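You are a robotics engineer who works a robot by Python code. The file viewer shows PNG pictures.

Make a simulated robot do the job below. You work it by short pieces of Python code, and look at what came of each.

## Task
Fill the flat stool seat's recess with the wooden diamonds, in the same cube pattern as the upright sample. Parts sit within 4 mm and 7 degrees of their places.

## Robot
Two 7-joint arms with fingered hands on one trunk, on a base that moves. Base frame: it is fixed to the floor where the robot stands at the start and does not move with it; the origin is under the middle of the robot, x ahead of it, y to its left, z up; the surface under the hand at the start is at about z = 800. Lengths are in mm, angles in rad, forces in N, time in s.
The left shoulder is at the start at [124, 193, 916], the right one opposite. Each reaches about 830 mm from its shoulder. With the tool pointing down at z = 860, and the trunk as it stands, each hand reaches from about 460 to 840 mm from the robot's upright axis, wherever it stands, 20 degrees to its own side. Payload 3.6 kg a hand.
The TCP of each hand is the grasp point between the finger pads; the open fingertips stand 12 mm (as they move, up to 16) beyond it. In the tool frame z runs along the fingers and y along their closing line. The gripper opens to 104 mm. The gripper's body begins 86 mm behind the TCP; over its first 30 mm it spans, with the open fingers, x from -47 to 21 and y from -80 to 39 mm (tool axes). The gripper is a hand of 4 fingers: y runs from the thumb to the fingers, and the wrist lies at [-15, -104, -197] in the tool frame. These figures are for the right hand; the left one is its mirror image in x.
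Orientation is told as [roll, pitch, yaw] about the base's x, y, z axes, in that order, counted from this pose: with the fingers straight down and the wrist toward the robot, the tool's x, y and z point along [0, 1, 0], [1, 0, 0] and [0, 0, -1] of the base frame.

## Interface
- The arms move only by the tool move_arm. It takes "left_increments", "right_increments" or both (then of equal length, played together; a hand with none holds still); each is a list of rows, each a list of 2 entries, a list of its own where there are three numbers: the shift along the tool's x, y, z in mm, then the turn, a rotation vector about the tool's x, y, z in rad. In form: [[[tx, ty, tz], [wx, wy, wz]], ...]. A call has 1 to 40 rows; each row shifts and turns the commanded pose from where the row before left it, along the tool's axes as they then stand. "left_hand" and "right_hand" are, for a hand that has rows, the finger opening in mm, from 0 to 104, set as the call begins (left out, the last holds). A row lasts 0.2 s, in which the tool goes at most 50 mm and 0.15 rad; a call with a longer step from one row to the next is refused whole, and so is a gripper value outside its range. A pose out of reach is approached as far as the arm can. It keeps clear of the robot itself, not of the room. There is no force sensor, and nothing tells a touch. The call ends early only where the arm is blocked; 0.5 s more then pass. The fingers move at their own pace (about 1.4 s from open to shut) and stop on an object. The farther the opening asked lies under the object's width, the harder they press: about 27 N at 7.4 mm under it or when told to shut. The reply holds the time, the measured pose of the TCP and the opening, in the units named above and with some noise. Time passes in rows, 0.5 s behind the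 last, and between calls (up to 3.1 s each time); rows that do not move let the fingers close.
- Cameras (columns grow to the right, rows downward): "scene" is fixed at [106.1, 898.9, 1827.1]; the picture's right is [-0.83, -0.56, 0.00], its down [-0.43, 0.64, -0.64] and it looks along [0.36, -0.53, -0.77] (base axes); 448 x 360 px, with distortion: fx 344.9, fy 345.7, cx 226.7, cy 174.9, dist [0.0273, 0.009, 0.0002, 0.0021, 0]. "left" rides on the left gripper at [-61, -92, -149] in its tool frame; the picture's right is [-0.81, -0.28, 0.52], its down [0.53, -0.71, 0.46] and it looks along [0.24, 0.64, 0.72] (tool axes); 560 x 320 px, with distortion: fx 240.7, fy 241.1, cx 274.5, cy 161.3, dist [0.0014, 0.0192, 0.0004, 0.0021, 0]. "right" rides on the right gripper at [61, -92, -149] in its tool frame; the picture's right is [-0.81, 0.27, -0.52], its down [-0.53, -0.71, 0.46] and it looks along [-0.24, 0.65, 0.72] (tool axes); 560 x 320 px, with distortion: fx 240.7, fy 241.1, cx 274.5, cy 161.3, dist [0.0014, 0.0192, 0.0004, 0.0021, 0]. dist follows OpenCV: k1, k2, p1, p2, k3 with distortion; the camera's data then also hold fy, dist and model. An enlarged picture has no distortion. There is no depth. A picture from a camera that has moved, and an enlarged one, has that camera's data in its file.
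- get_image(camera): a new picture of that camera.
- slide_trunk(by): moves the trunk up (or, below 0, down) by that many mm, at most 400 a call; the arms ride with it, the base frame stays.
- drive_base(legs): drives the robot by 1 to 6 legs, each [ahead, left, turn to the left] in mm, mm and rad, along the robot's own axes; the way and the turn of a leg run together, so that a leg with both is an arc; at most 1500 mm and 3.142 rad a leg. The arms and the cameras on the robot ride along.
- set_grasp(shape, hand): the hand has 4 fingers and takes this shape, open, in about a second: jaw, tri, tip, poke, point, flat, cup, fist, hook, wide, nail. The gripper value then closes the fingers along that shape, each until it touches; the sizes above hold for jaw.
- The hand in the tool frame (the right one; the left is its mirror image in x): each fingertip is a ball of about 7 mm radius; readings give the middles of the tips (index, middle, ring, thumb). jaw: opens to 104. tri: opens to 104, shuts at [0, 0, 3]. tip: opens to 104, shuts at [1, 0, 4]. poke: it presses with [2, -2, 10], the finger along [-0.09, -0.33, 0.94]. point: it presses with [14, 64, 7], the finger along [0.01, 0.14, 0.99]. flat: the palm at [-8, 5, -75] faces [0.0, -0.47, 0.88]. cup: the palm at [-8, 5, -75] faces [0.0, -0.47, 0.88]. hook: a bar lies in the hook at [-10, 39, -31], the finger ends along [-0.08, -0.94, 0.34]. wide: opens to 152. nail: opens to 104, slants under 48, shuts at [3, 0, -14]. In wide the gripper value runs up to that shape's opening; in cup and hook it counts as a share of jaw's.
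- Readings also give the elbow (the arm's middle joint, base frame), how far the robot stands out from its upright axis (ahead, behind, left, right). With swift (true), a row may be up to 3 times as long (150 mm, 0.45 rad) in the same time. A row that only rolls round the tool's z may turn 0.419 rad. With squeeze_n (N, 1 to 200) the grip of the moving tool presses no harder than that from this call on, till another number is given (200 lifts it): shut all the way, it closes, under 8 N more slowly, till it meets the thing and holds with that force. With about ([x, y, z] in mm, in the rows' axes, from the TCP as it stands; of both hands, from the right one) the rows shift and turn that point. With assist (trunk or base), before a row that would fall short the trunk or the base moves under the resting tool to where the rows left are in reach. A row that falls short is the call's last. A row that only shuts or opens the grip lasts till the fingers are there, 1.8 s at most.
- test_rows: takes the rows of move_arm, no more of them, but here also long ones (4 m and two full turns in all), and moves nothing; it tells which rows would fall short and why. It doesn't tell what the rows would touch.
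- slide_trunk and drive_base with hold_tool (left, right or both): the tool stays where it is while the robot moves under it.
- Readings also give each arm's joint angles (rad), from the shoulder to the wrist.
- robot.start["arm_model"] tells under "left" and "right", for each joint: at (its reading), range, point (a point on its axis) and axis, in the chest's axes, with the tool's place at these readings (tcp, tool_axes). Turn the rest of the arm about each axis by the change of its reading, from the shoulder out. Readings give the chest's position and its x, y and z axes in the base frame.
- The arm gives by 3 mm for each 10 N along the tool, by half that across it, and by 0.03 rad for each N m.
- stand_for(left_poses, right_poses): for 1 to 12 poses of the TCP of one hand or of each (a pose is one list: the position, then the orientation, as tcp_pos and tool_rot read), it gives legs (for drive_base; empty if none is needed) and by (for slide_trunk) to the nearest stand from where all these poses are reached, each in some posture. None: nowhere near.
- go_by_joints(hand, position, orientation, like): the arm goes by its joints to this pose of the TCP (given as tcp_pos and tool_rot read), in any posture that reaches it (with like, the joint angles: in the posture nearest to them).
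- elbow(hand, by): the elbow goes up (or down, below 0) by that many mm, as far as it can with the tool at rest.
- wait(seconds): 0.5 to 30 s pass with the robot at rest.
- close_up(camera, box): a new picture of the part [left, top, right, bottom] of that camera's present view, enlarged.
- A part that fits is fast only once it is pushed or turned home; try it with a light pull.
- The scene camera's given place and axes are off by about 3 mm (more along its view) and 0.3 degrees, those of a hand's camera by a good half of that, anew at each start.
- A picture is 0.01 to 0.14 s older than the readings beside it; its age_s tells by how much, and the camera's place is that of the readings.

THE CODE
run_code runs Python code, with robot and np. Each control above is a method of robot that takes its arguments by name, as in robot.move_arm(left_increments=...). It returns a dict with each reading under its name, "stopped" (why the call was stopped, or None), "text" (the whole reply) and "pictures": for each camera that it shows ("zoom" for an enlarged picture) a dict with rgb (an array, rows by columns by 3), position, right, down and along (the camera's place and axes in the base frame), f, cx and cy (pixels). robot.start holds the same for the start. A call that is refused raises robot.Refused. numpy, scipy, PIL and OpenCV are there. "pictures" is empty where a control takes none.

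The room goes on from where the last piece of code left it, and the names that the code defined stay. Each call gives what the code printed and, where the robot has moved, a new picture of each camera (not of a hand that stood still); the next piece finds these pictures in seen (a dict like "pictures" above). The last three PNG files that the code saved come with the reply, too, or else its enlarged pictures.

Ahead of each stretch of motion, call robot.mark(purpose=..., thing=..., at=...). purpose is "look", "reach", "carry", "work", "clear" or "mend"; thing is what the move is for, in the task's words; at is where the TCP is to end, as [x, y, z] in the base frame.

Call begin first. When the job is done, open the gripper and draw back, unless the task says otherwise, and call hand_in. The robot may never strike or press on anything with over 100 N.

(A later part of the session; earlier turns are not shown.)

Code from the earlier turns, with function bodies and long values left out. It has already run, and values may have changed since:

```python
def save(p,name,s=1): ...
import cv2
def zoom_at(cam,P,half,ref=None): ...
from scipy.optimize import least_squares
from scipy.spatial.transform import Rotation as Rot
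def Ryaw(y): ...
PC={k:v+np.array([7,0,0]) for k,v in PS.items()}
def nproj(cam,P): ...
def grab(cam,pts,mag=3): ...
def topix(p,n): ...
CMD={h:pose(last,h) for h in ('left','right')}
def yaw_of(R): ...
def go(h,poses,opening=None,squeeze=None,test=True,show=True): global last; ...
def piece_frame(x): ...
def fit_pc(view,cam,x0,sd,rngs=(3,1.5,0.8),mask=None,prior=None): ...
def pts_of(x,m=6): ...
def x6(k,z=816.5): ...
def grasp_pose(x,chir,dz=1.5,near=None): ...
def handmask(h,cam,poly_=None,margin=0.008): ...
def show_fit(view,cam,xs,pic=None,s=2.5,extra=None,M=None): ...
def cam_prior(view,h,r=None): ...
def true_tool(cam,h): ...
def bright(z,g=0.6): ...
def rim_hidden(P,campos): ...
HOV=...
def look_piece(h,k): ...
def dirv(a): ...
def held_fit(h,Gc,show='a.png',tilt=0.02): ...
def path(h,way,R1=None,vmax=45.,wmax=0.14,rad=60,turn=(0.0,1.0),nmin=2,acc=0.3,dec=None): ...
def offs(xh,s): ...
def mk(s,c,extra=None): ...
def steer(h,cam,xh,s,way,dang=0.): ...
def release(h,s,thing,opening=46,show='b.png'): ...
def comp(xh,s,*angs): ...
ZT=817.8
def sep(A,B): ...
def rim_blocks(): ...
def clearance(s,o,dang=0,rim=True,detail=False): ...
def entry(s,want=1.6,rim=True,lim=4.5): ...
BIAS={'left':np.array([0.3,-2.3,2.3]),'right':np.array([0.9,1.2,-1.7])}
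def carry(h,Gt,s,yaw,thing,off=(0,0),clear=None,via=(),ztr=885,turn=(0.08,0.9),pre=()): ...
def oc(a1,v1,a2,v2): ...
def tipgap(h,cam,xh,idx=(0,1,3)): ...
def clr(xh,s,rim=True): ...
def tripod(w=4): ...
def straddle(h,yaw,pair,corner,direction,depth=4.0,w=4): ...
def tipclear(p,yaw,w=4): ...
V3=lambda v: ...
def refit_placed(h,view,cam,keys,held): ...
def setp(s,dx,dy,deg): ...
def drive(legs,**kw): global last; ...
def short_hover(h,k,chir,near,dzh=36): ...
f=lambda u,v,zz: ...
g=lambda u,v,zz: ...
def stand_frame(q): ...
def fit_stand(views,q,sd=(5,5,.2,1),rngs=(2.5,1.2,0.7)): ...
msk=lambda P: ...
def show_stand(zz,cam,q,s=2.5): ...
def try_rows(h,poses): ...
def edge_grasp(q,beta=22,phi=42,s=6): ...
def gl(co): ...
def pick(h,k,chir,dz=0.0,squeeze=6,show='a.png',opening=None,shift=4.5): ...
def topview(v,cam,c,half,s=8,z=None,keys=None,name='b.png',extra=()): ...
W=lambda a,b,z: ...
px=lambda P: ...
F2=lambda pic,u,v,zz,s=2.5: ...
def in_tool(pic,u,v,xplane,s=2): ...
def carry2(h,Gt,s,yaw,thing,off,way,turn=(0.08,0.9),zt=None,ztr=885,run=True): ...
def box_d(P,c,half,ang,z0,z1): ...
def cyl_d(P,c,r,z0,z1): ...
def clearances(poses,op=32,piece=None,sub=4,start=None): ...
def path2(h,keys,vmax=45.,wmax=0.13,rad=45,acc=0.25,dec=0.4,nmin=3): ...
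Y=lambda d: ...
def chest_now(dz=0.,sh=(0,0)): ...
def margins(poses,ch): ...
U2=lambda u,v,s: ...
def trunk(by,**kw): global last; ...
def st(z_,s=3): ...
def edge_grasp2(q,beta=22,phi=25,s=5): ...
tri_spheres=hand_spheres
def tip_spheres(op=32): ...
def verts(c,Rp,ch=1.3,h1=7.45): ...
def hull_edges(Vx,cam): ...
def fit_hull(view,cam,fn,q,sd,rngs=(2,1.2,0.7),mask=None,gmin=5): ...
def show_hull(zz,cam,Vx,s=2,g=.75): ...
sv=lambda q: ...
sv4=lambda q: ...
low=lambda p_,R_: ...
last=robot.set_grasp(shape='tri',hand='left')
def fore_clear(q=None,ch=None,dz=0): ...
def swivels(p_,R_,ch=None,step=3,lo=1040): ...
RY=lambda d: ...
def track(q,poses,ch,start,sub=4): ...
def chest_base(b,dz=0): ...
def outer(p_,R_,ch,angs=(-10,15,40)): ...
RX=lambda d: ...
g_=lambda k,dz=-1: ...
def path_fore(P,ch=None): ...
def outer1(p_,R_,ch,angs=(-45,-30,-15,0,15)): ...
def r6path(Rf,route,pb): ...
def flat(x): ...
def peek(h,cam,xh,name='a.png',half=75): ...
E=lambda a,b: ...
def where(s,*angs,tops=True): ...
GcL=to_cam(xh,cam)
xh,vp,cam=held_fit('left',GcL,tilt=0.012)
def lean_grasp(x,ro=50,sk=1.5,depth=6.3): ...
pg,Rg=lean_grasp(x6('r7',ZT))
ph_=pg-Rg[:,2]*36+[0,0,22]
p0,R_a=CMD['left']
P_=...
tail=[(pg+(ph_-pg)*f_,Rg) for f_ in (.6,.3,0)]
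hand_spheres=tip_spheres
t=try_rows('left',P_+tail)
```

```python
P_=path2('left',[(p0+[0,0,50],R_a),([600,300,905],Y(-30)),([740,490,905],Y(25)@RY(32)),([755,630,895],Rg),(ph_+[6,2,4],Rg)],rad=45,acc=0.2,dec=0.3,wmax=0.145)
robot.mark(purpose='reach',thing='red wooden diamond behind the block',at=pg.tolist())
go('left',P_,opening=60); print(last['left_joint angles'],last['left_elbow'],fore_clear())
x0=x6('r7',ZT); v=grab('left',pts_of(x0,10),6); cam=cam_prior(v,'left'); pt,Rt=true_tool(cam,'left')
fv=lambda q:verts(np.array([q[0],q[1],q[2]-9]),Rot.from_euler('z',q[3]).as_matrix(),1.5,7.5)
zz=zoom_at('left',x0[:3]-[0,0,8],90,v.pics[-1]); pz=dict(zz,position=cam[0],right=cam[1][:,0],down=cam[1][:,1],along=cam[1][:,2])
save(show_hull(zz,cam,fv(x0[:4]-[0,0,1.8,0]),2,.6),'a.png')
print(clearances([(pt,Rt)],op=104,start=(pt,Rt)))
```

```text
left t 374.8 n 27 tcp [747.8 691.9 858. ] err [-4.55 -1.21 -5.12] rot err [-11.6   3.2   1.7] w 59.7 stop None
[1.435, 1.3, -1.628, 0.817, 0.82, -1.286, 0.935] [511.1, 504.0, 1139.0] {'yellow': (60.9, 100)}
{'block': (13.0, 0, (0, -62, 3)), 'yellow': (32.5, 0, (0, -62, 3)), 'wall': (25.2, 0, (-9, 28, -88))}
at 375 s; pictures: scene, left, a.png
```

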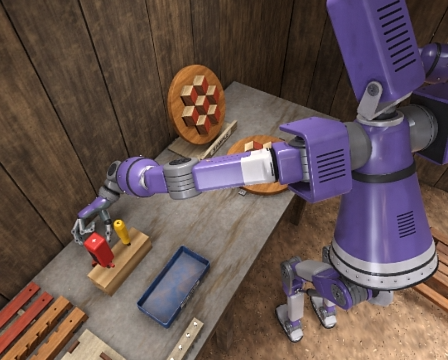

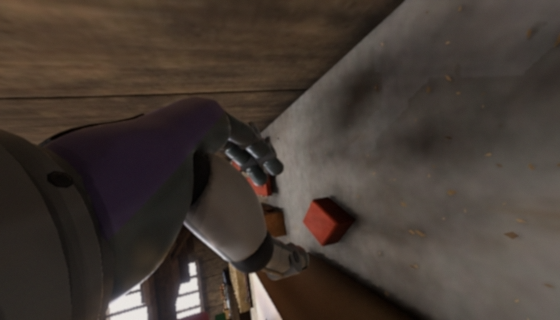

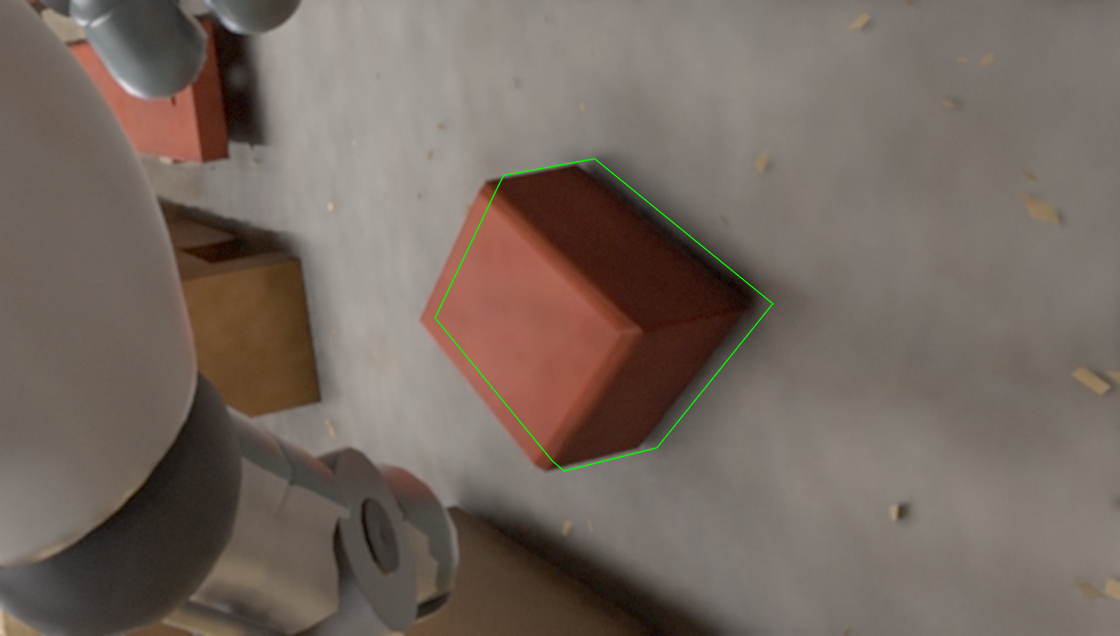

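```python
import inspect
x0=np.array([725.7,713.,818.0,-1.404,0,0])
v=grab('left',pts_of(x0,10),6); cam=cam_prior(v,'left'); pt,Rt=true_tool(cam,'left')
q=fit_hull(v,cam,fv,[725.7,713.,818,-1.404],[3,3,2,.05],rngs=(3,2,1.2,0.7),mask=handmask('left',cam,HOV))
print(q[:3].round(2),np.degrees(q[3]))
zz=zoom_at('left',q[:3]-[0,0,9],70,v.pics[0])
save(show_hull(zz,cam,fv(q),2),'a.png')
save(cv2.resize(bright(v.pics[0]),None,fx=2,fy=2,interpolation=cv2.INTER_CUBIC),'b.png')
print(pt,last['left_tcp_pos'] if 'left_tcp_pos' in last else last.keys())
```

```text
[(5, 4, 15, 0.01), (4, 7, 18, -0.14), (7, 3, 6, 0.26), (11, 10, 17, 0.01), (10, 9, 17, -0.03), (1, 5, 6, 0.19)]
[725.17 714.88 818.02] -80.55440162166876
[748.196 692.129 857.713] [747.8, 691.9, 858.0]
at 375 s; pictures: a.png, b.png
```

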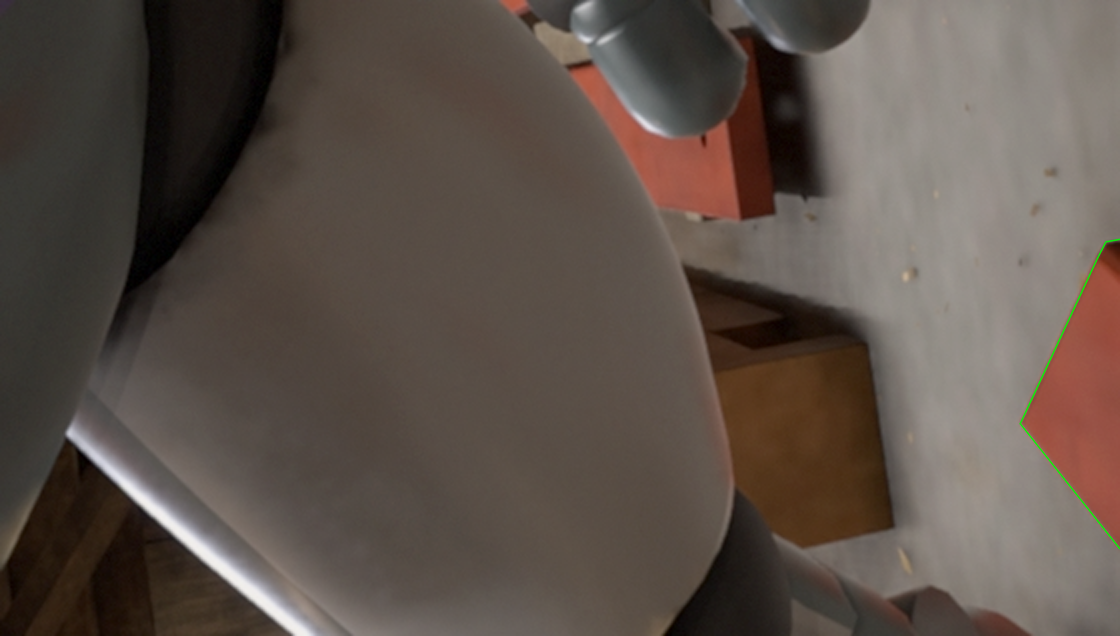

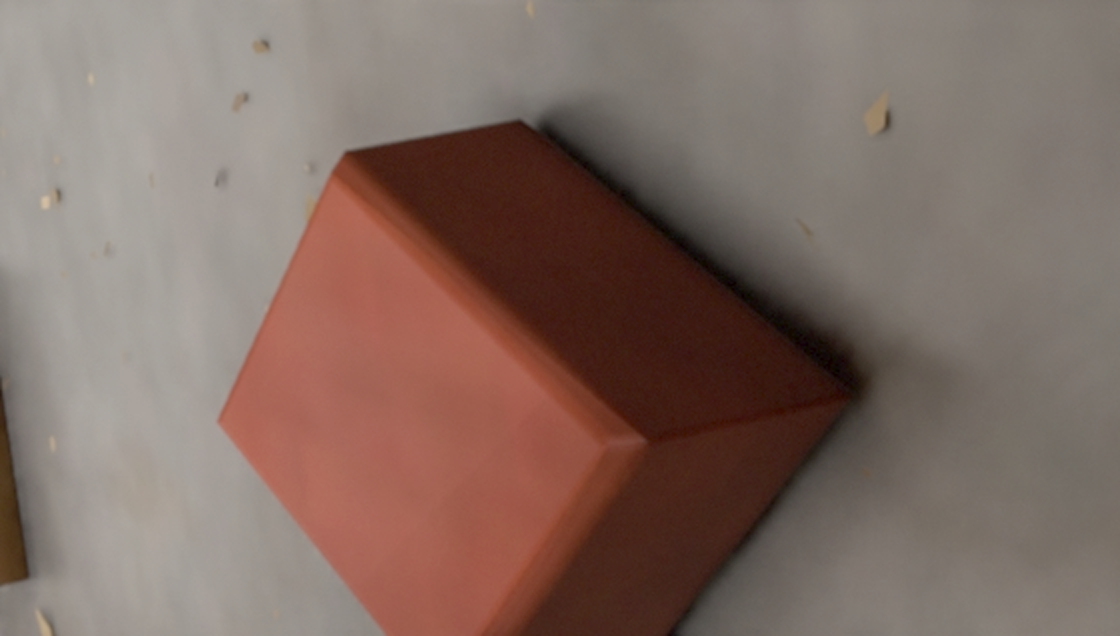

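```python
zz=zoom_at('left',q[:3]-[0,0,9],70,v.pics[-1])
save(show_hull(zz,cam,fv(q),2),'a.png')
save(cv2.resize(bright(v.pics[-1]),None,fx=2,fy=2,interpolation=cv2.INTER_CUBIC),'b.png')
xr7=np.r_[q,0,0]
pg,Rg2=lean_grasp(xr7)
print(pg,Rg2.round(3))
pc=pg+CMD['left'][0]-pt; Rc=Rg2@Rt.T@CMD['left'][1]
print(pc,Rc.round(3))
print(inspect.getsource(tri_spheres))
hs_old=hand_spheres
hand_spheres=tip_spheres
for op in (52,46,36): print(op,clearances([(pg,Rg2)],op,start=(pt,Rt)))
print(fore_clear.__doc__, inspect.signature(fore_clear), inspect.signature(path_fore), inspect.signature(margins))
```

```text
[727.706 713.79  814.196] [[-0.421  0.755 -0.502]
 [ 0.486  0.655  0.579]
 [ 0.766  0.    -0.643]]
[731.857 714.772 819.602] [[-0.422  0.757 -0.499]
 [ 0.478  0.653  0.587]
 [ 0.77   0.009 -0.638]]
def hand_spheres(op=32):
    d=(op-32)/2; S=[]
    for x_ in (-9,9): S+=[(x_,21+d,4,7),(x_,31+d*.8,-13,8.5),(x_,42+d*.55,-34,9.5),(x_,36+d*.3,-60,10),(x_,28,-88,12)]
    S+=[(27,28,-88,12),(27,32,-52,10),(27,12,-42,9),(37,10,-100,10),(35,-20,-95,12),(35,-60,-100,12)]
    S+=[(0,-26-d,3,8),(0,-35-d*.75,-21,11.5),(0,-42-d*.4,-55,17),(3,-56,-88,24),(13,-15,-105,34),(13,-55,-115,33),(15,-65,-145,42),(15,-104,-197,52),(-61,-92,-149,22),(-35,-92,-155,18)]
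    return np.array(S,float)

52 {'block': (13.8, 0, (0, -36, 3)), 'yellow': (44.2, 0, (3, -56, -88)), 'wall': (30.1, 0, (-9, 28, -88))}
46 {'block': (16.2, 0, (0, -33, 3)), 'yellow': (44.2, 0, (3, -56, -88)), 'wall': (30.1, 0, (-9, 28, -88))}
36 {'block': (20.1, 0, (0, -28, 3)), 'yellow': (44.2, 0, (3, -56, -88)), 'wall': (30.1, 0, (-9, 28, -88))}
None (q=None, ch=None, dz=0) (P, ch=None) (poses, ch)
at 375 s; pictures: a.png, b.png
```

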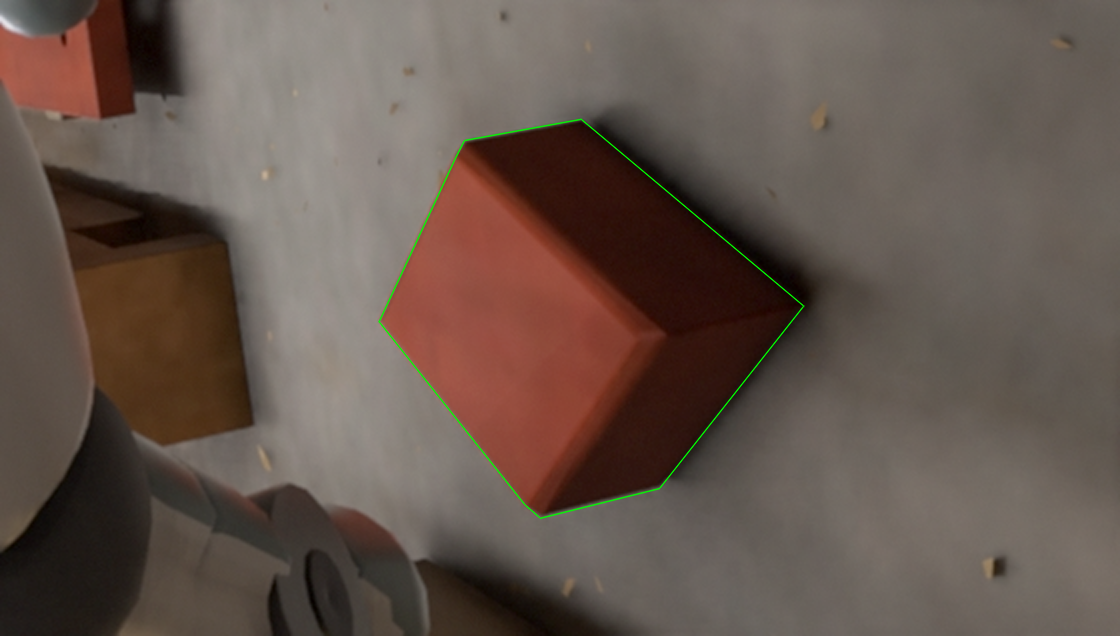

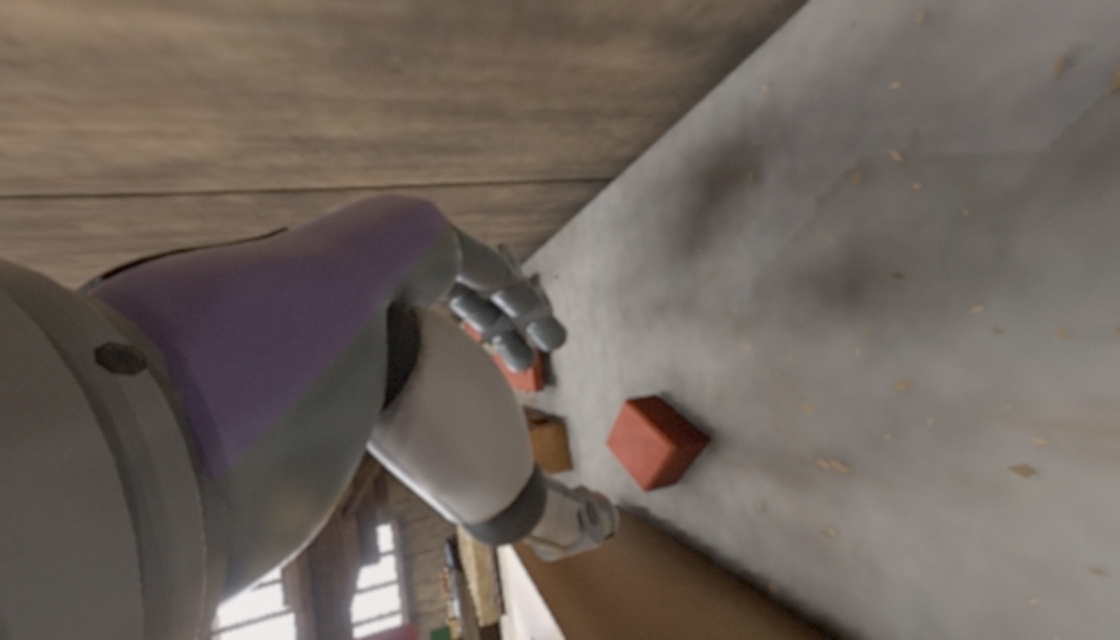

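```python
robot.mark(purpose='reach',thing='red wooden diamond',at=pg.tolist())
last=robot.set_grasp(shape='tip',hand='left'); print(last['left_fingertips'],last['left_width'],last['left_tcp_pos'],last['stopped'])
p0,R0_=CMD['left']
P=[(p0+(pc+[0,0,26]-p0)*f_,Rc) for f_ in (0.08,0.25,0.5,0.78)]+[(pc+[0,0,24],Rc),(pc+[0,0,16],Rc),(pc+[0,0,9],Rc),(pc+[0,0,5],Rc)]
print(try_rows('left',P)[:300])
print(clearances([(p_-(p0-pt),Rg2) for p_,_ in P[:3]],104,start=(pt,Rt)),clearances([(p_-(p0-pt),Rg2) for p_,_ in P[3:]],70,start=(P[2][0]-(p0-pt),Rt)))
r=go('left',P,opening=52)
print(r['left_fingertips'],r['left_joint angles'])
v=grab('left',pts_of(xr7,10),6); cam=cam_prior(v,'left'); pt,Rt=true_tool(cam,'left')
zz=zoom_at('left',q[:3]-[0,0,9],80,v.pics[-1]); save(show_hull(zz,cam,fv(q),2),'a.png'); print(pt-pg,Rot.from_matrix(Rt@Rg2.T).as_rotvec()*1000)
```

```text
[[0.4, 54.1, 4.6], [8.8, -3.5, -41.9], [25.2, -6.8, -56.0], [0.5, -59.1, 1.9]] 95.5 [747.8, 691.8, 858.2] None
every row is in reach
left fingertips at the last pose, as now bent (base frame): [[767.0, 751.0, 817.0], [743.0, 691.0, 854.0], [740.0, 689.0, 875.0], [682.0, 676.0, 818.0]]
{'block': (3.1, 2, (0, -62, 3)), 'yellow': (28.6, 2, (0, -62, -21)), 'wall': (25.6, 0, (-9, 28, -88))} {'block': (6.7, 1, (0, -45, 3)), 'yellow': (35.4, 1, (0, -49, -21)), 'wall': (36.4, 0, (-9, 28, -88))}
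left t 377.9 n 8 tcp [728.4 713.3 818.1] err [-3.46 -1.47 -6.5 ] rot err [-10.6   3.1   8.1] w 52.0 stop None
[[0.1, 31.9, 3.7], [8.8, -3.6, -48.2], [25.2, -6.8, -56.0], [0.2, -34.1, 2.5]] [1.377, 1.278, -1.756, 0.773, 0.901, -1.169, 1.026]
[ 0.769 -1.09   4.112] [ 1.051 -0.032  4.726]
at 378 s; pictures: scene, left, a.png
```

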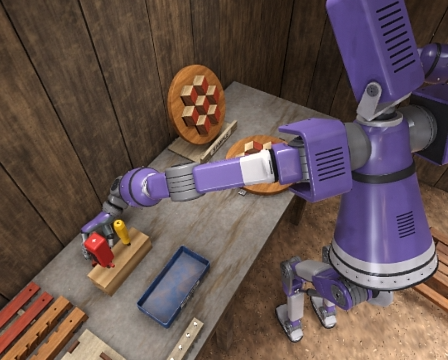

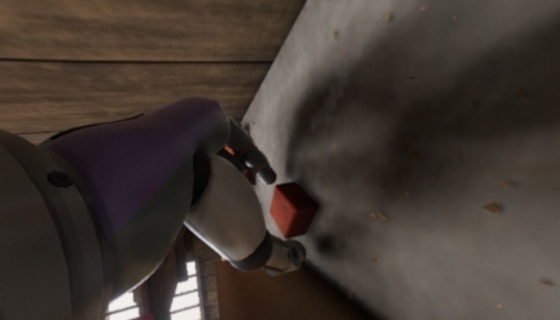

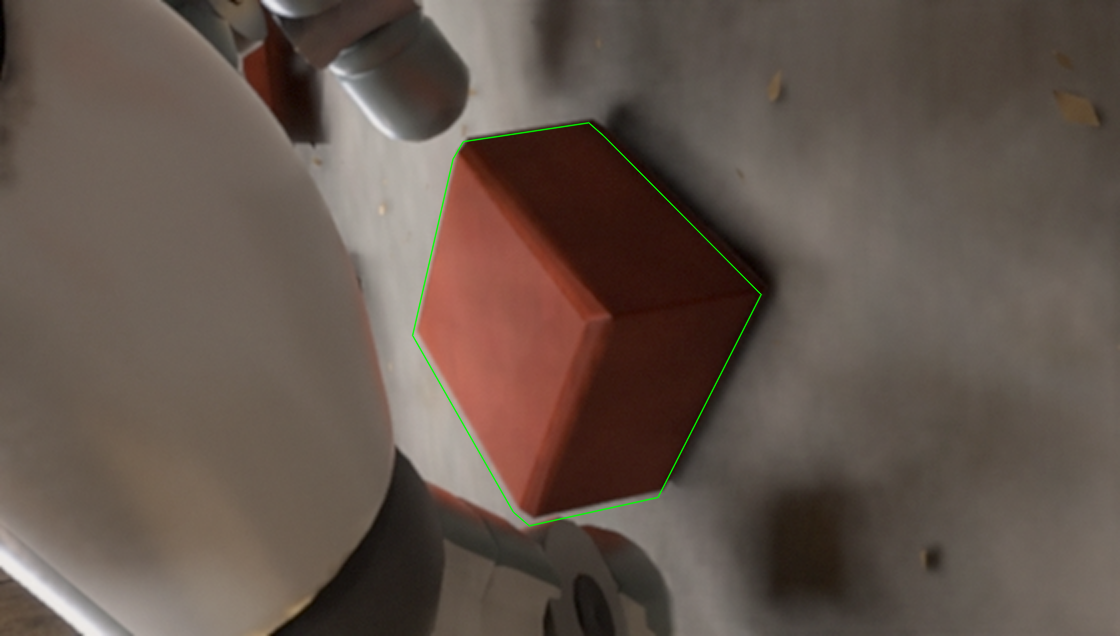

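```python
q2=fit_hull(v,cam,fv,q,[2,2,1.5,.03],rngs=(2.5,1.5,0.7),mask=handmask('left',cam,HOV)); print(q2[:3].round(2),np.degrees(q2[3]))
save(show_hull(zz,cam,fv(q2),2),'a.png')
xr7=np.r_[q2,0,0]; pg,Rg2=lean_grasp(xr7); print('pg',pg,'pt',pt,pg-pt)
Rp=Rot.from_euler('z',q2[3]).as_matrix()
for t in (last['left_fingertips'][0],last['left_fingertips'][3]):
    w=pt+Rt@np.array(t); print(w.round(1), (Rp.T@(w-q2[:3])).round(1))
```

```text
[(11, 10, 17, 0.06), (10, 9, 17, -0.13), (1, 5, 6, 0.0), (13, 12, 15, 0.07), (4, 7, 18, -0.08)]
[725.62 712.79 817.89] -81.3837289582847
pg [728.136 711.661 814.072] pt [728.476 712.701 818.307] [-0.34  -1.04  -4.235]
[750.6 735.9 816. ] [-19.1  28.1  -1.9]
[701.5 691.8 816.8] [ 17.2 -27.   -1.1]
at 378 s; pictures: a.png
```

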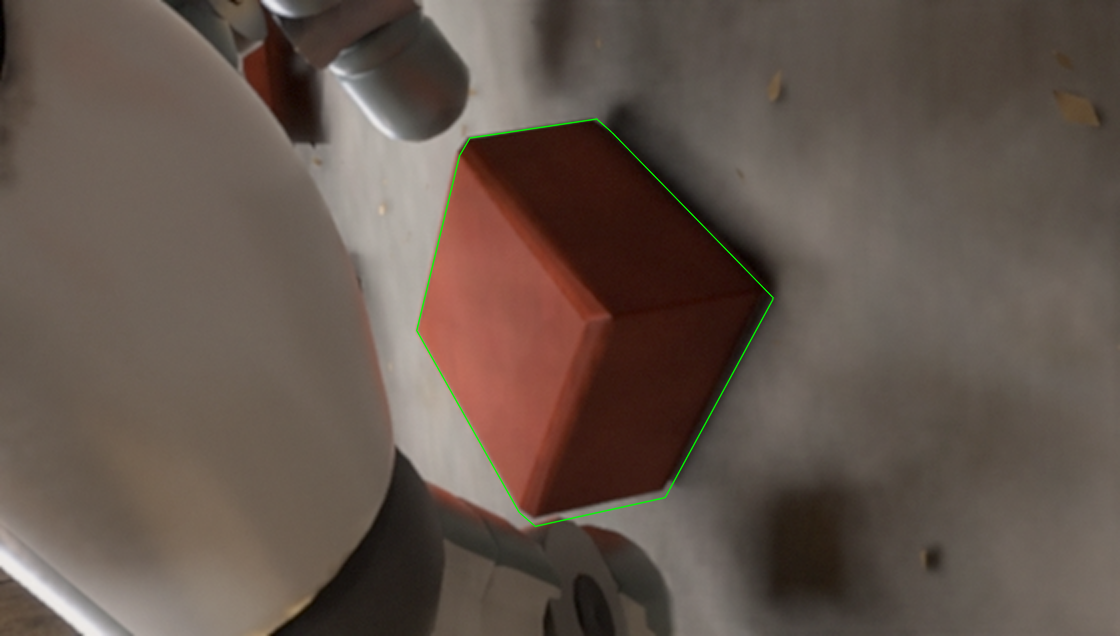

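```python
obs=np.array([(465,143),(592,121),(760,292),(660,487),(537,517),(417,330),(611,318)],float)
def pix(qq): return (topix(zz,nproj(cam,fv(qq)))+.5)*2-.5
PX=pix(q); idx=[np.linalg.norm(PX-o,axis=1).argmin() for o in obs]; print(idx,PX[idx].round())
s_=least_squares(lambda y:np.r_[(pix(y)[idx]-obs).ravel()/3,(y-q)/[4,4,1.5,.03]],q); q3=s_.x; print(q3[:3].round(2),np.degrees(q3[3]),s_.fun.round(1))
q3=fit_hull(v,cam,fv,q3,[1.5,1.5,1,.02],rngs=(0.7,0.5),mask=handmask('left',cam,HOV)); print(q3[:3].round(2),np.degrees(q3[3]))
save(show_hull(zz,cam,fv(q3),2),'a.png')
```

```text
[np.int64(1), np.int64(5), np.int64(12), np.int64(7), np.int64(3), np.int64(2), np.int64(0)] [[463. 141.]
 [588. 122.]
 [761. 294.]
 [658. 497.]
 [529. 525.]
 [418. 333.]
 [608. 324.]]
[725.01 717.49 816.74] -80.56903126924799 [ 0.7 -1.  -0.4  0.1  0.2 -0.7 -0.3  1.1 -1.6  0.3  1.8 -0.2 -0.2  0.4 -0.   0.7 -0.9 -0. ]
[(11, 10, 17, -0.0), (10, 9, 17, -0.03), (1, 5, 6, 0.12), (13, 12, 16, -0.01), (4, 7, 18, -0.02), (7, 3, 5, 0.18)]
[725.57 715.03 817.38] -80.42144006402143
at 378 s; pictures: a.png
```

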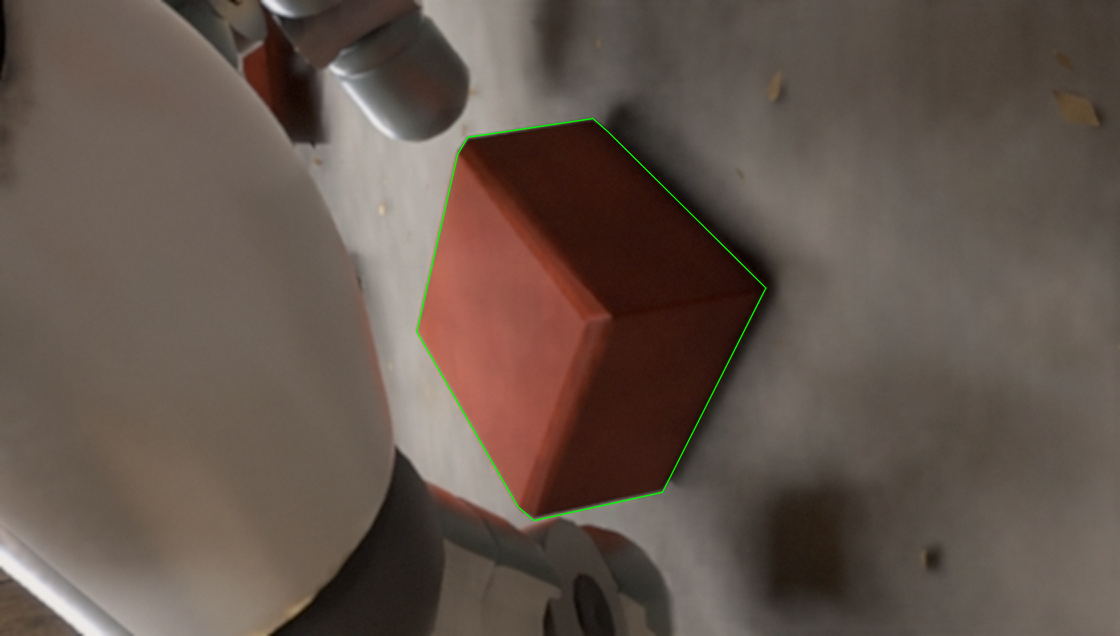

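```python
xr7=np.r_[725.4,715.2,817.7,q3[3],0,0]; pg,Rg2=lean_grasp(xr7); d=pg-pt; print(d)
p0,R0_=CMD['left']
robot.mark(purpose='reach',thing='red wooden diamond',at=pg.tolist())
r=go('left',[(p0+d*0.6,R0_),(p0+d,R0_)],test=False)
assert 812.3<r['left_tcp_pos'][2]<815.8
r=go('left',[CMD['left']],opening=0,squeeze=7); print(r['left_fingertips'])
v=grab('left',pts_of(xr7,10),6); cam=cam_prior(v,'left'); pt,Rt=true_tool(cam,'left')
zz=zoom_at('left',q[:3]-[0,0,9],80,v.pics[-1]); save(show_hull(zz,cam,fv(xr7),2),'a.png'); print(pt-pg)
```

```text
[-0.536  1.412 -4.428]
left t 378.7 n 2 tcp [726.  713.7 814.1] err [-5.32 -2.48 -6.07] rot err [-10.7   1.7   7.1] w 52.4 stop None
left t 380.0 n 1 tcp [725.9 713.7 814.2] err [-5.42 -2.48 -5.97] rot err [-11.3   2.4   7.1] w 30.3 stop None
[[-0.2, 21.3, 4.2], [8.6, -3.8, -49.1], [24.6, -7.4, -57.0], [-0.5, -26.4, 2.4]]
[-0.846 -1.085 -0.122]
at 380 s; pictures: scene, left, a.png
```

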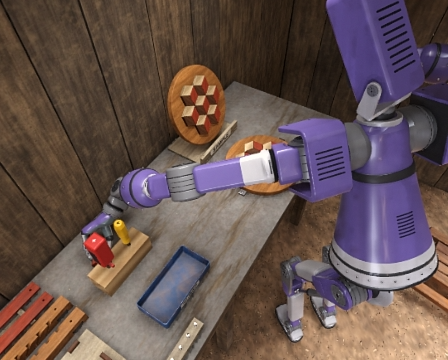

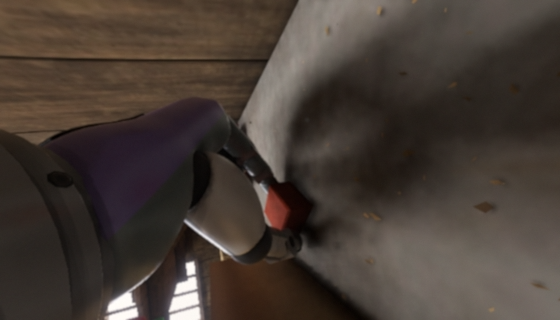

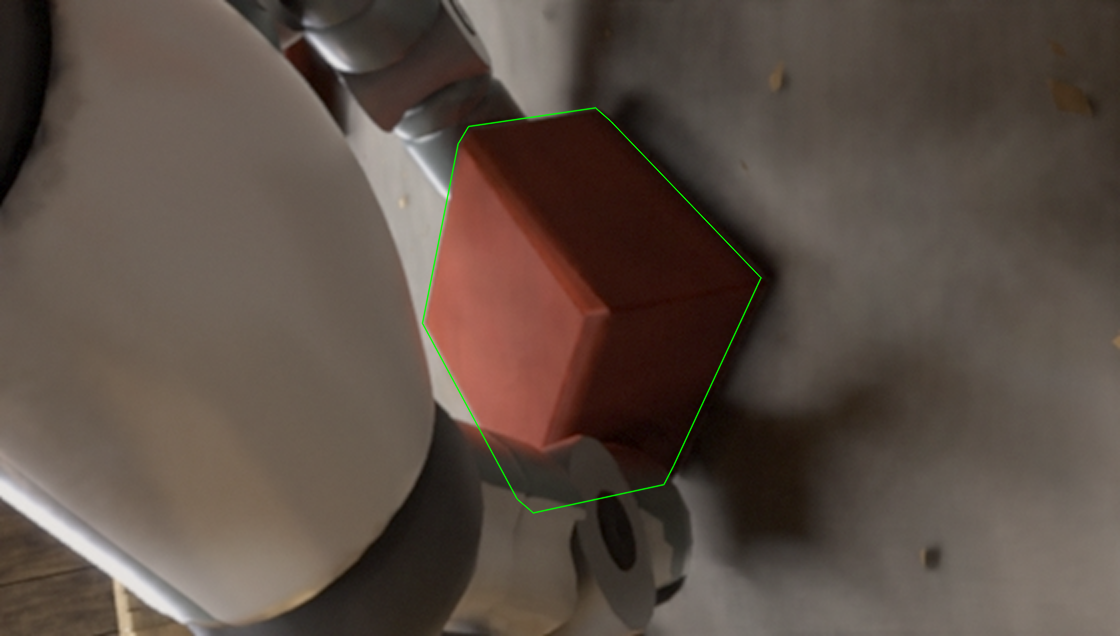

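```python
qh=fit_hull(v,cam,fv,xr7[:4],[1.5,1.5,.7,.03],rngs=(1.5,0.8,0.5),mask=handmask('left',cam)); print(qh[:3].round(2),np.degrees(qh[3]))
save(show_hull(zz,cam,fv(qh),2),'a.png')
Gl=(Rt.T@(qh[:3]-pt),Rt.T@Rot.from_euler('z',qh[3]).as_matrix()); print(Gl[0])
yw0=np.degrees(np.arctan2(Rt[1,1],Rt[0,1])); print('yaw',yw0)
def Rz(d): return Rot.from_euler('z',d,degrees=True).as_matrix()
p0,R0_=CMD['left']; e0=p0-pt
keys=[(p0+[2,-2,22],R0_),(np.array([757,645,862.]),Rz(-3)@Rt),(np.array([735,545,868.]),Rz(-18)@Rt),(np.array([664,434,858.]),Rz(-yw0)@Rt),(np.array([662,431,833.]),Rz(-yw0)@Rt)]
P=path2('left',keys,vmax=38,rad=30)
print(len(P),try_rows('left',P+[(P[-1][0]-[0,0,16],P[-1][1])])[:300])
print(clearances([(p_-e0,R_) for p_,R_ in P],32,piece=Gl,start=(pt,Rt)))
print(path_fore(P))
print(np.array([p_ for p_,_ in P]).round())
```

```text
[(11, 10, 5, 0.05), (10, 9, 15, -0.03), (1, 5, 6, 0.22), (13, 12, 17, 0.0), (12, 15, 11, -0.01)]
[725.31 714.02 817.69] -80.6383489826621
[ 4.245 -0.685 -1.056]
yaw 41.178278996049464
14 every row is in reach
left fingertips at the last pose, as now bent (base frame): [[680.0, 433.0, 812.0], [655.0, 398.0, 853.0], [652.0, 403.0, 871.0], [633.0, 432.0, 813.0]]
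{'block': (21.3, 0, (0, -26, 3)), 'yellow': (44.3, 0, (3, -56, -88)), 'wall': (31.4, 3, (-9, 28, -88))}
([39.2, 51.1, 73.8, 94.3, 108.1, 101.3, 80.4, 74.9, 82.2, 95.6, 108.8, 117.8, 120, 120], array([ 504.,  514., 1146.]), array([ 1.5 ,  1.35, -1.82,  2.01,  0.34, -1.72,  1.33]))
[[732. 715. 831.]
 [738. 700. 845.]
 [749. 669. 855.]
 [753. 632. 862.]
 [747. 600. 865.]
 [740. 568. 867.]
 [729. 538. 867.]
 [714. 512. 865.]
 [698. 487. 863.]
 [684. 465. 861.]
 [673. 448. 858.]
 [665. 435. 849.]
 [662. 432. 838.]
 [662. 431. 833.]]
at 380 s; pictures: scene, a.png
```

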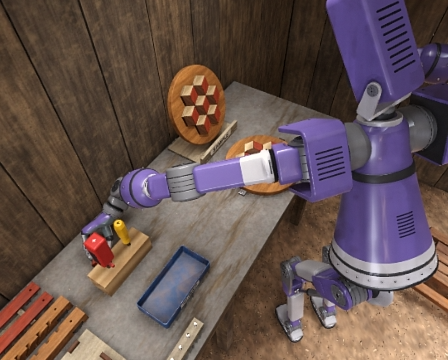

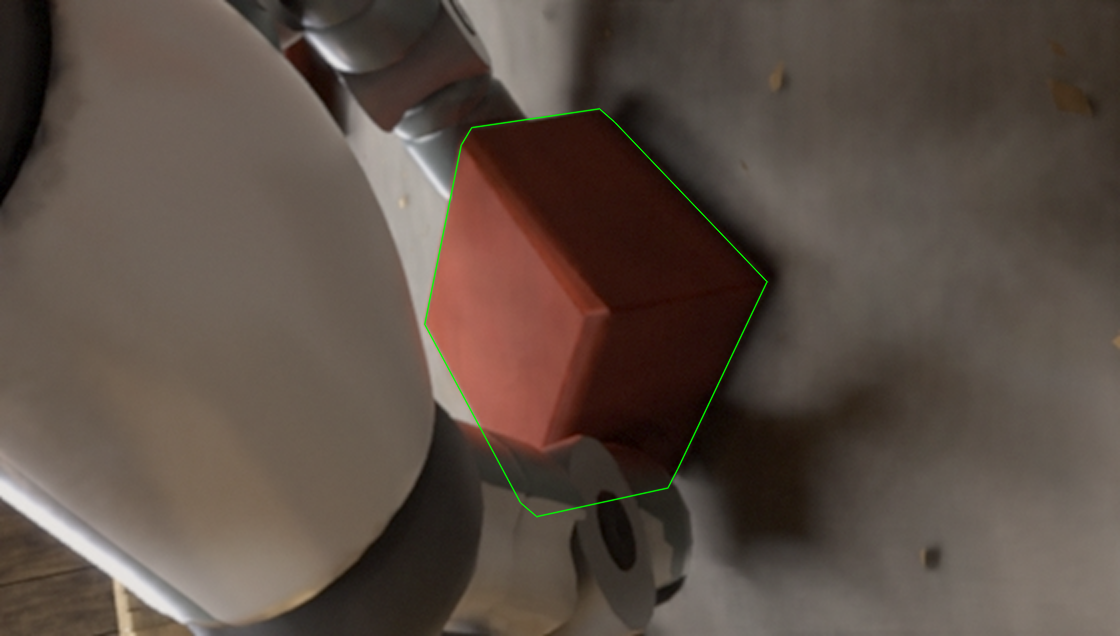

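```python
robot.mark(purpose='carry',thing='red wooden diamond',at=[662,431,814])
r=go('left',[(p0+[0.3,-0.3,4],R0_),(p0+[1.5,-1.5,11],R0_)],test=False); print(r['left_fingertips'])
v=grab('left',pts_of(xr7+[0,0,10,0,0,0],10),6); cam=cam_prior(v,'left'); pt,Rt=true_tool(cam,'left')
def held_verts(G,pt,Rt):
    Rp=Rt@G[1]; return verts(pt+Rt@G[0]-Rp@[0,0,9],Rp,1.5,7.5)
zz=zoom_at('left',pt-[0,0,5],80,v.pics[-1]); save(show_hull(zz,cam,held_verts(Gl,pt,Rt),2),'a.png')
```

```text
left t 380.9 n 2 tcp [728.7 714.  825.7] err [-4.12 -0.68 -5.47] rot err [-10.    0.9   8.1] w 28.4 stop None
[[-0.2, 21.3, 4.2], [8.6, -3.8, -56.4], [25.0, -5.9, -63.8], [-0.2, -25.3, 2.8]]
at 381 s; pictures: scene, left, a.png
```

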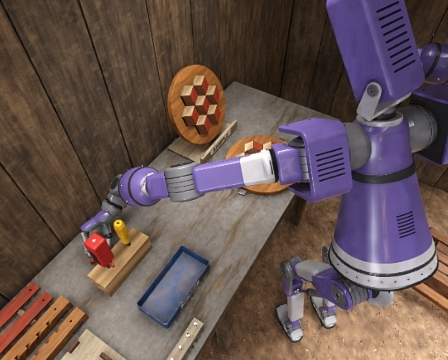

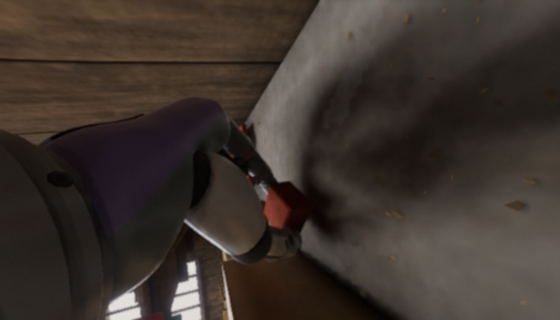

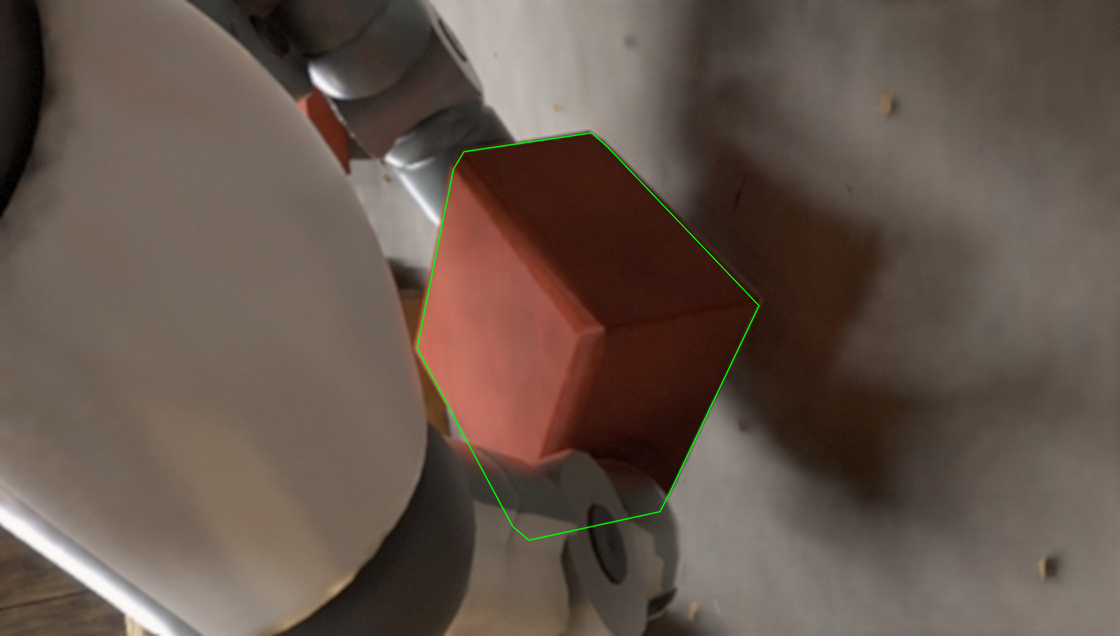

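```python
p0,R0_=CMD['left']; e0=p0-pt
Rl=Rz(-yw0)@lean_grasp(xr7)[1]; Rl=Rz(-np.degrees(np.arctan2(Rl[1,1],Rl[0,1])))@Rl
keys=[(np.array([757,645,846.]),Rz(-3)@R0_),(np.array([735,545,848.]),Rz(-18)@Rt),(np.array([668,440,840.]),Rl),(np.array([662,431,826.]),Rl)]
P=path2('left',keys,vmax=32,rad=30,acc=0.3)
print(len(P),clearances([(p_-e0,R_) for p_,R_ in P],32,piece=Gl,start=(pt,Rt)),path_fore(P)[0])
r=go('left',P); print(r['left_fingertips'],r['left_joint angles'])
v=grab('left',[r['left_tcp_pos']],6); cam=cam_prior(v,'left'); pt,Rt=true_tool(cam,'left')
zz=zoom_at('left',pt-[0,0,5],80,v.pics[-1]); save(show_hull(zz,cam,held_verts(Gl,pt,Rt),2),'a.png'); print(pt,held_verts(Gl,pt,Rt)[:,2].min())
```

```text
15 {'block': (23.5, 0, (0, -26, 3)), 'wall': (29.9, 3, (-9, 28, -88))} [44.7, 55.2, 70.6, 87.6, 100.7, 112.4, 90.6, 77.0, 76.5, 85.2, 97.1, 108.0, 115.8, 120, 120]
left t 384.4 n 15 tcp [658.5 428.5 823.8] err [-3.5 -2.5 -2.2] rot err [-9.7 -2.   9. ] w 28.4 stop None
[[-0.2, 21.3, 4.2], [8.8, -2.6, -57.6], [24.1, -4.9, -65.7], [-0.2, -25.3, 2.8]] [1.487, 1.326, -1.833, 1.991, 0.339, -1.712, 1.365]
[658.673 428.63  823.269] 808.9164160630647
at 384 s; pictures: scene, left, a.png
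```

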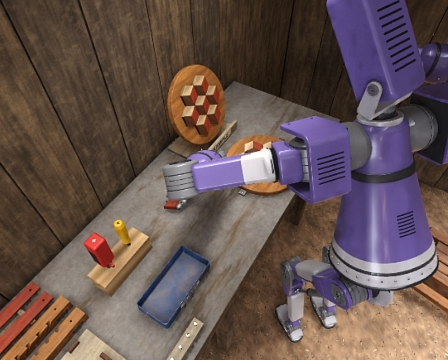

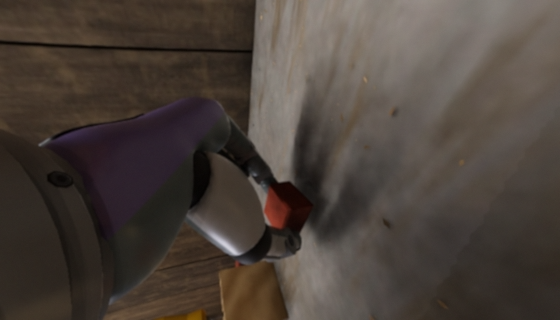

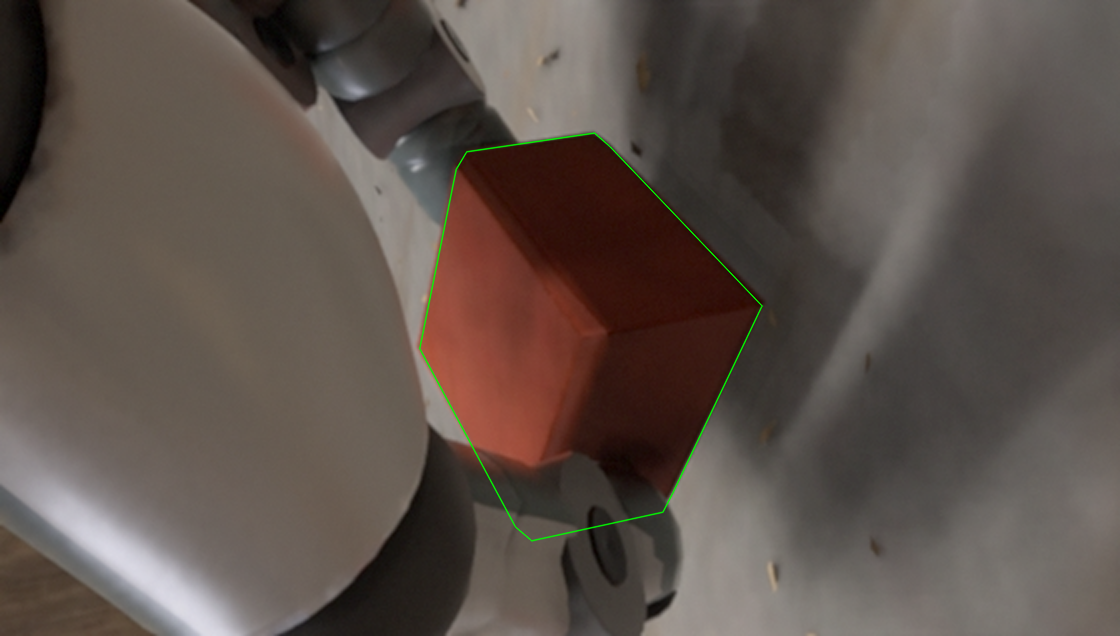

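```python
p0,R0_=CMD['left']
r=go('left',[(p0-[0,0,5],R0_),(p0-[0,0,8.3],R0_),(p0-[0,0,9.6],R0_)],test=False)
v=grab('left',[r['left_tcp_pos']],6); cam=cam_prior(v,'left'); pt,Rt=true_tool(cam,'left')
c_=pt+Rt@Gl[0]; Rp=Rt@Gl[1]; al=np.arctan2(Rp[1,0],Rp[0,0]); print(c_,np.degrees(al))
assert c_[2]<818.8
PC['r7']=np.array([c_[0],c_[1],al])
pgt,Rgt=grasp_pose(np.r_[c_[:2],ZT,al,0,0],1,dz=-0.8,near=0.); print(pgt,np.degrees(yaw_of(Rgt)))
robot.mark(purpose='reach',thing='red wooden diamond',at=pgt.tolist())
r=go('left',[CMD['left']],opening=54)
p0,R0_=CMD['left']
hov=np.r_[pgt[:2],ZT+36]-BIAS['left']
P=path2('left',[(p0+[0,-2,16],R0_),(hov,Rgt)],rad=10,wmax=0.14,acc=0.2,dec=0.3)
print(len(P),clearances(P,54),path_fore(P)[0])
r=go('left',P); print(r['left_joint angles'])
```

```text
left t 385.2 n 3 tcp [658.8 428.7 815. ] err [-3.2 -2.3 -1.4] rot err [-7.7 -3.  -0. ] w 28.5 stop None
[658.236 430.475 818.153] -121.869241495538
[658.383 434.972 817.   ] -1.869241495538014
left t 386.7 n 1 tcp [658.9 429.1 814.8] err [-3.1 -1.9 -1.6] rot err [-7.7 -3.  -0. ] w 53.9 stop None
9 {} [120, 120, 120, 120, 120, 120, 120, 120, 120]
left t 388.9 n 9 tcp [658.1 435.  847.8] err [-1.78 -1.47 -3.  ] rot err [-11.9   2.4   3.6] w 54.0 stop None
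[1.539, 1.902, -1.792, 2.08, 0.497, -0.613, 1.471]
at 389 s; pictures: scene, left, 1913_zoom.png
```

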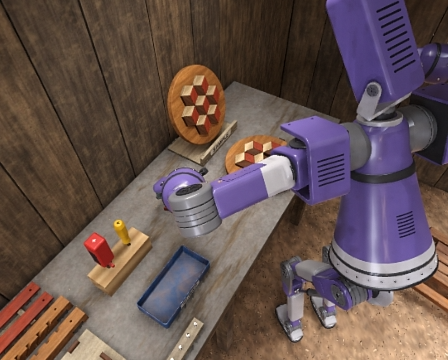

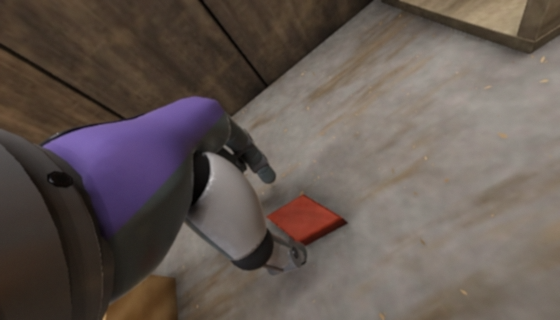

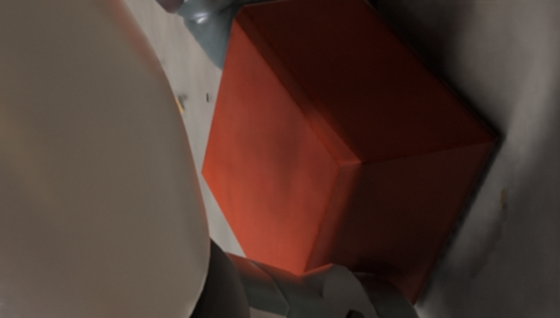

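```python
last=robot.set_grasp(shape='tri',hand='left'); hand_spheres=tri_spheres; print(last['left_fingertips'],last['left_tcp_pos'])
x,v,cam,z=look_piece('left','r7')
z['rgb']=bright(z); save(show_fit(v,cam,[x],z,2),'a.png')
```

```text
[[-9.1, 57.8, 2.7], [9.3, 55.3, 4.0], [25.0, -7.4, -55.8], [0.0, -59.3, 1.9]] [657.9, 435.2, 847.7]
r7 seen [658.16 429.93 816.38] -121.73 vs map [-0.1 -0.5] {'T0': '19/19', 'V0': '4/4', 'T1': '19/19', 'T2': '18/18', 'B3': '10/19', 'V3': '0/2'}
at 395 s; pictures: scene, left, a.png
```

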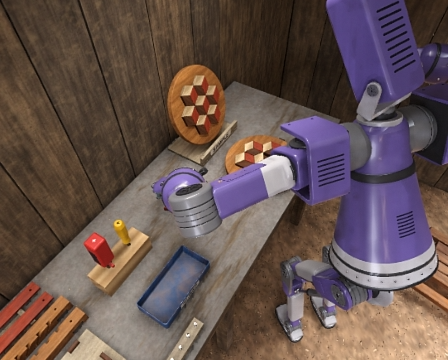

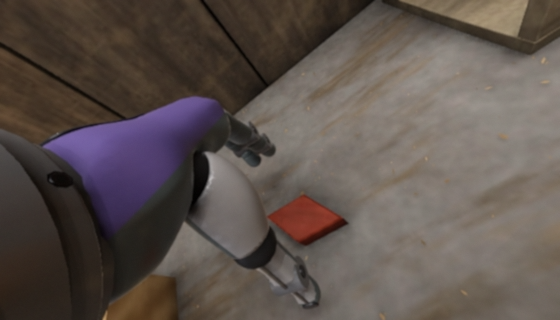

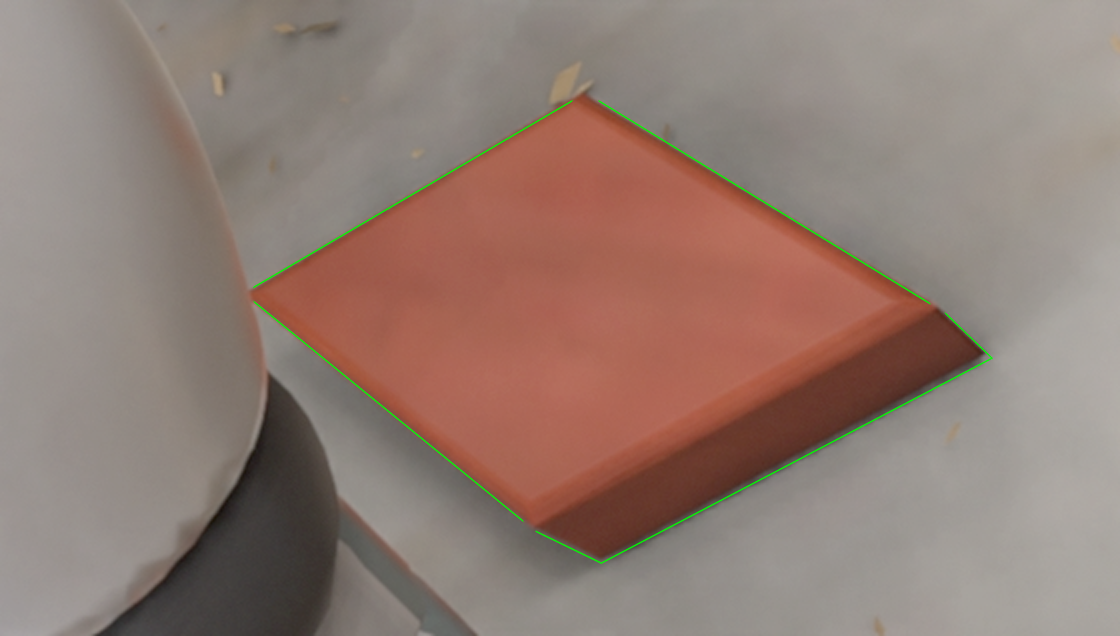

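```python
h='left'; pt,Rt=true_tool(cam,h)
p,R=grasp_pose(x,1,dz=-0.8,near=yaw_of(CMD[h][1])); pc=p+CMD[h][0]-pt
Rc=R@Rt.T@CMD[h][1]; print(p,pc,Rot.from_matrix(Rc@R.T).as_rotvec()*1000)
robot.mark(purpose='reach',thing='red wooden diamond',at=p.tolist())
r=go(h,path(h,[[pc[0],pc[1],pc[2]+20],pc],Rc,vmax=16,rad=12,turn=(0,0.6),nmin=4),opening=54)
vg=grab(h,pts_of(x),6); cam=cam_prior(vg,h); pt,Rt=true_tool(cam,h)
xg,info,sd,M=fit_pc(vg,cam,x,[2,2,.8,.1,.004,.004],rngs=(3,1.5,0.7),mask=handmask(h,cam))
o,Rp=piece_frame(xg); print(xg[:3].round(2),info,'in tool',(Rt.T@(o-pt)).round(2),'tool tilt',Rt[:2,2]*1000)
z=zoom_at(h,xg[:3]-[0,0,6],80,vg.pics[-1]); z['rgb']=bright(z); save(show_fit(vg,cam,[xg],z,1.6),'a.png')
```

```text
[658.3   434.425 815.579] [660.429 436.752 818.87 ] [ 9.925 -2.652 -3.343]
left t 397.0 n 4 tcp [658.  435.9 816.3] err [-2.43 -0.85 -2.57] rot err [-6.  -0.5  5.6] w 54.8 stop None
[657.84 430.35 818.32] {'T0': '19/19', 'V0': '4/4', 'T1': '12/12', 'B3': '15/15'} in tool [-4.77  0.14 -2.18] tool tilt [3.804 4.099]
at 397 s; pictures: scene, left, a.png
```

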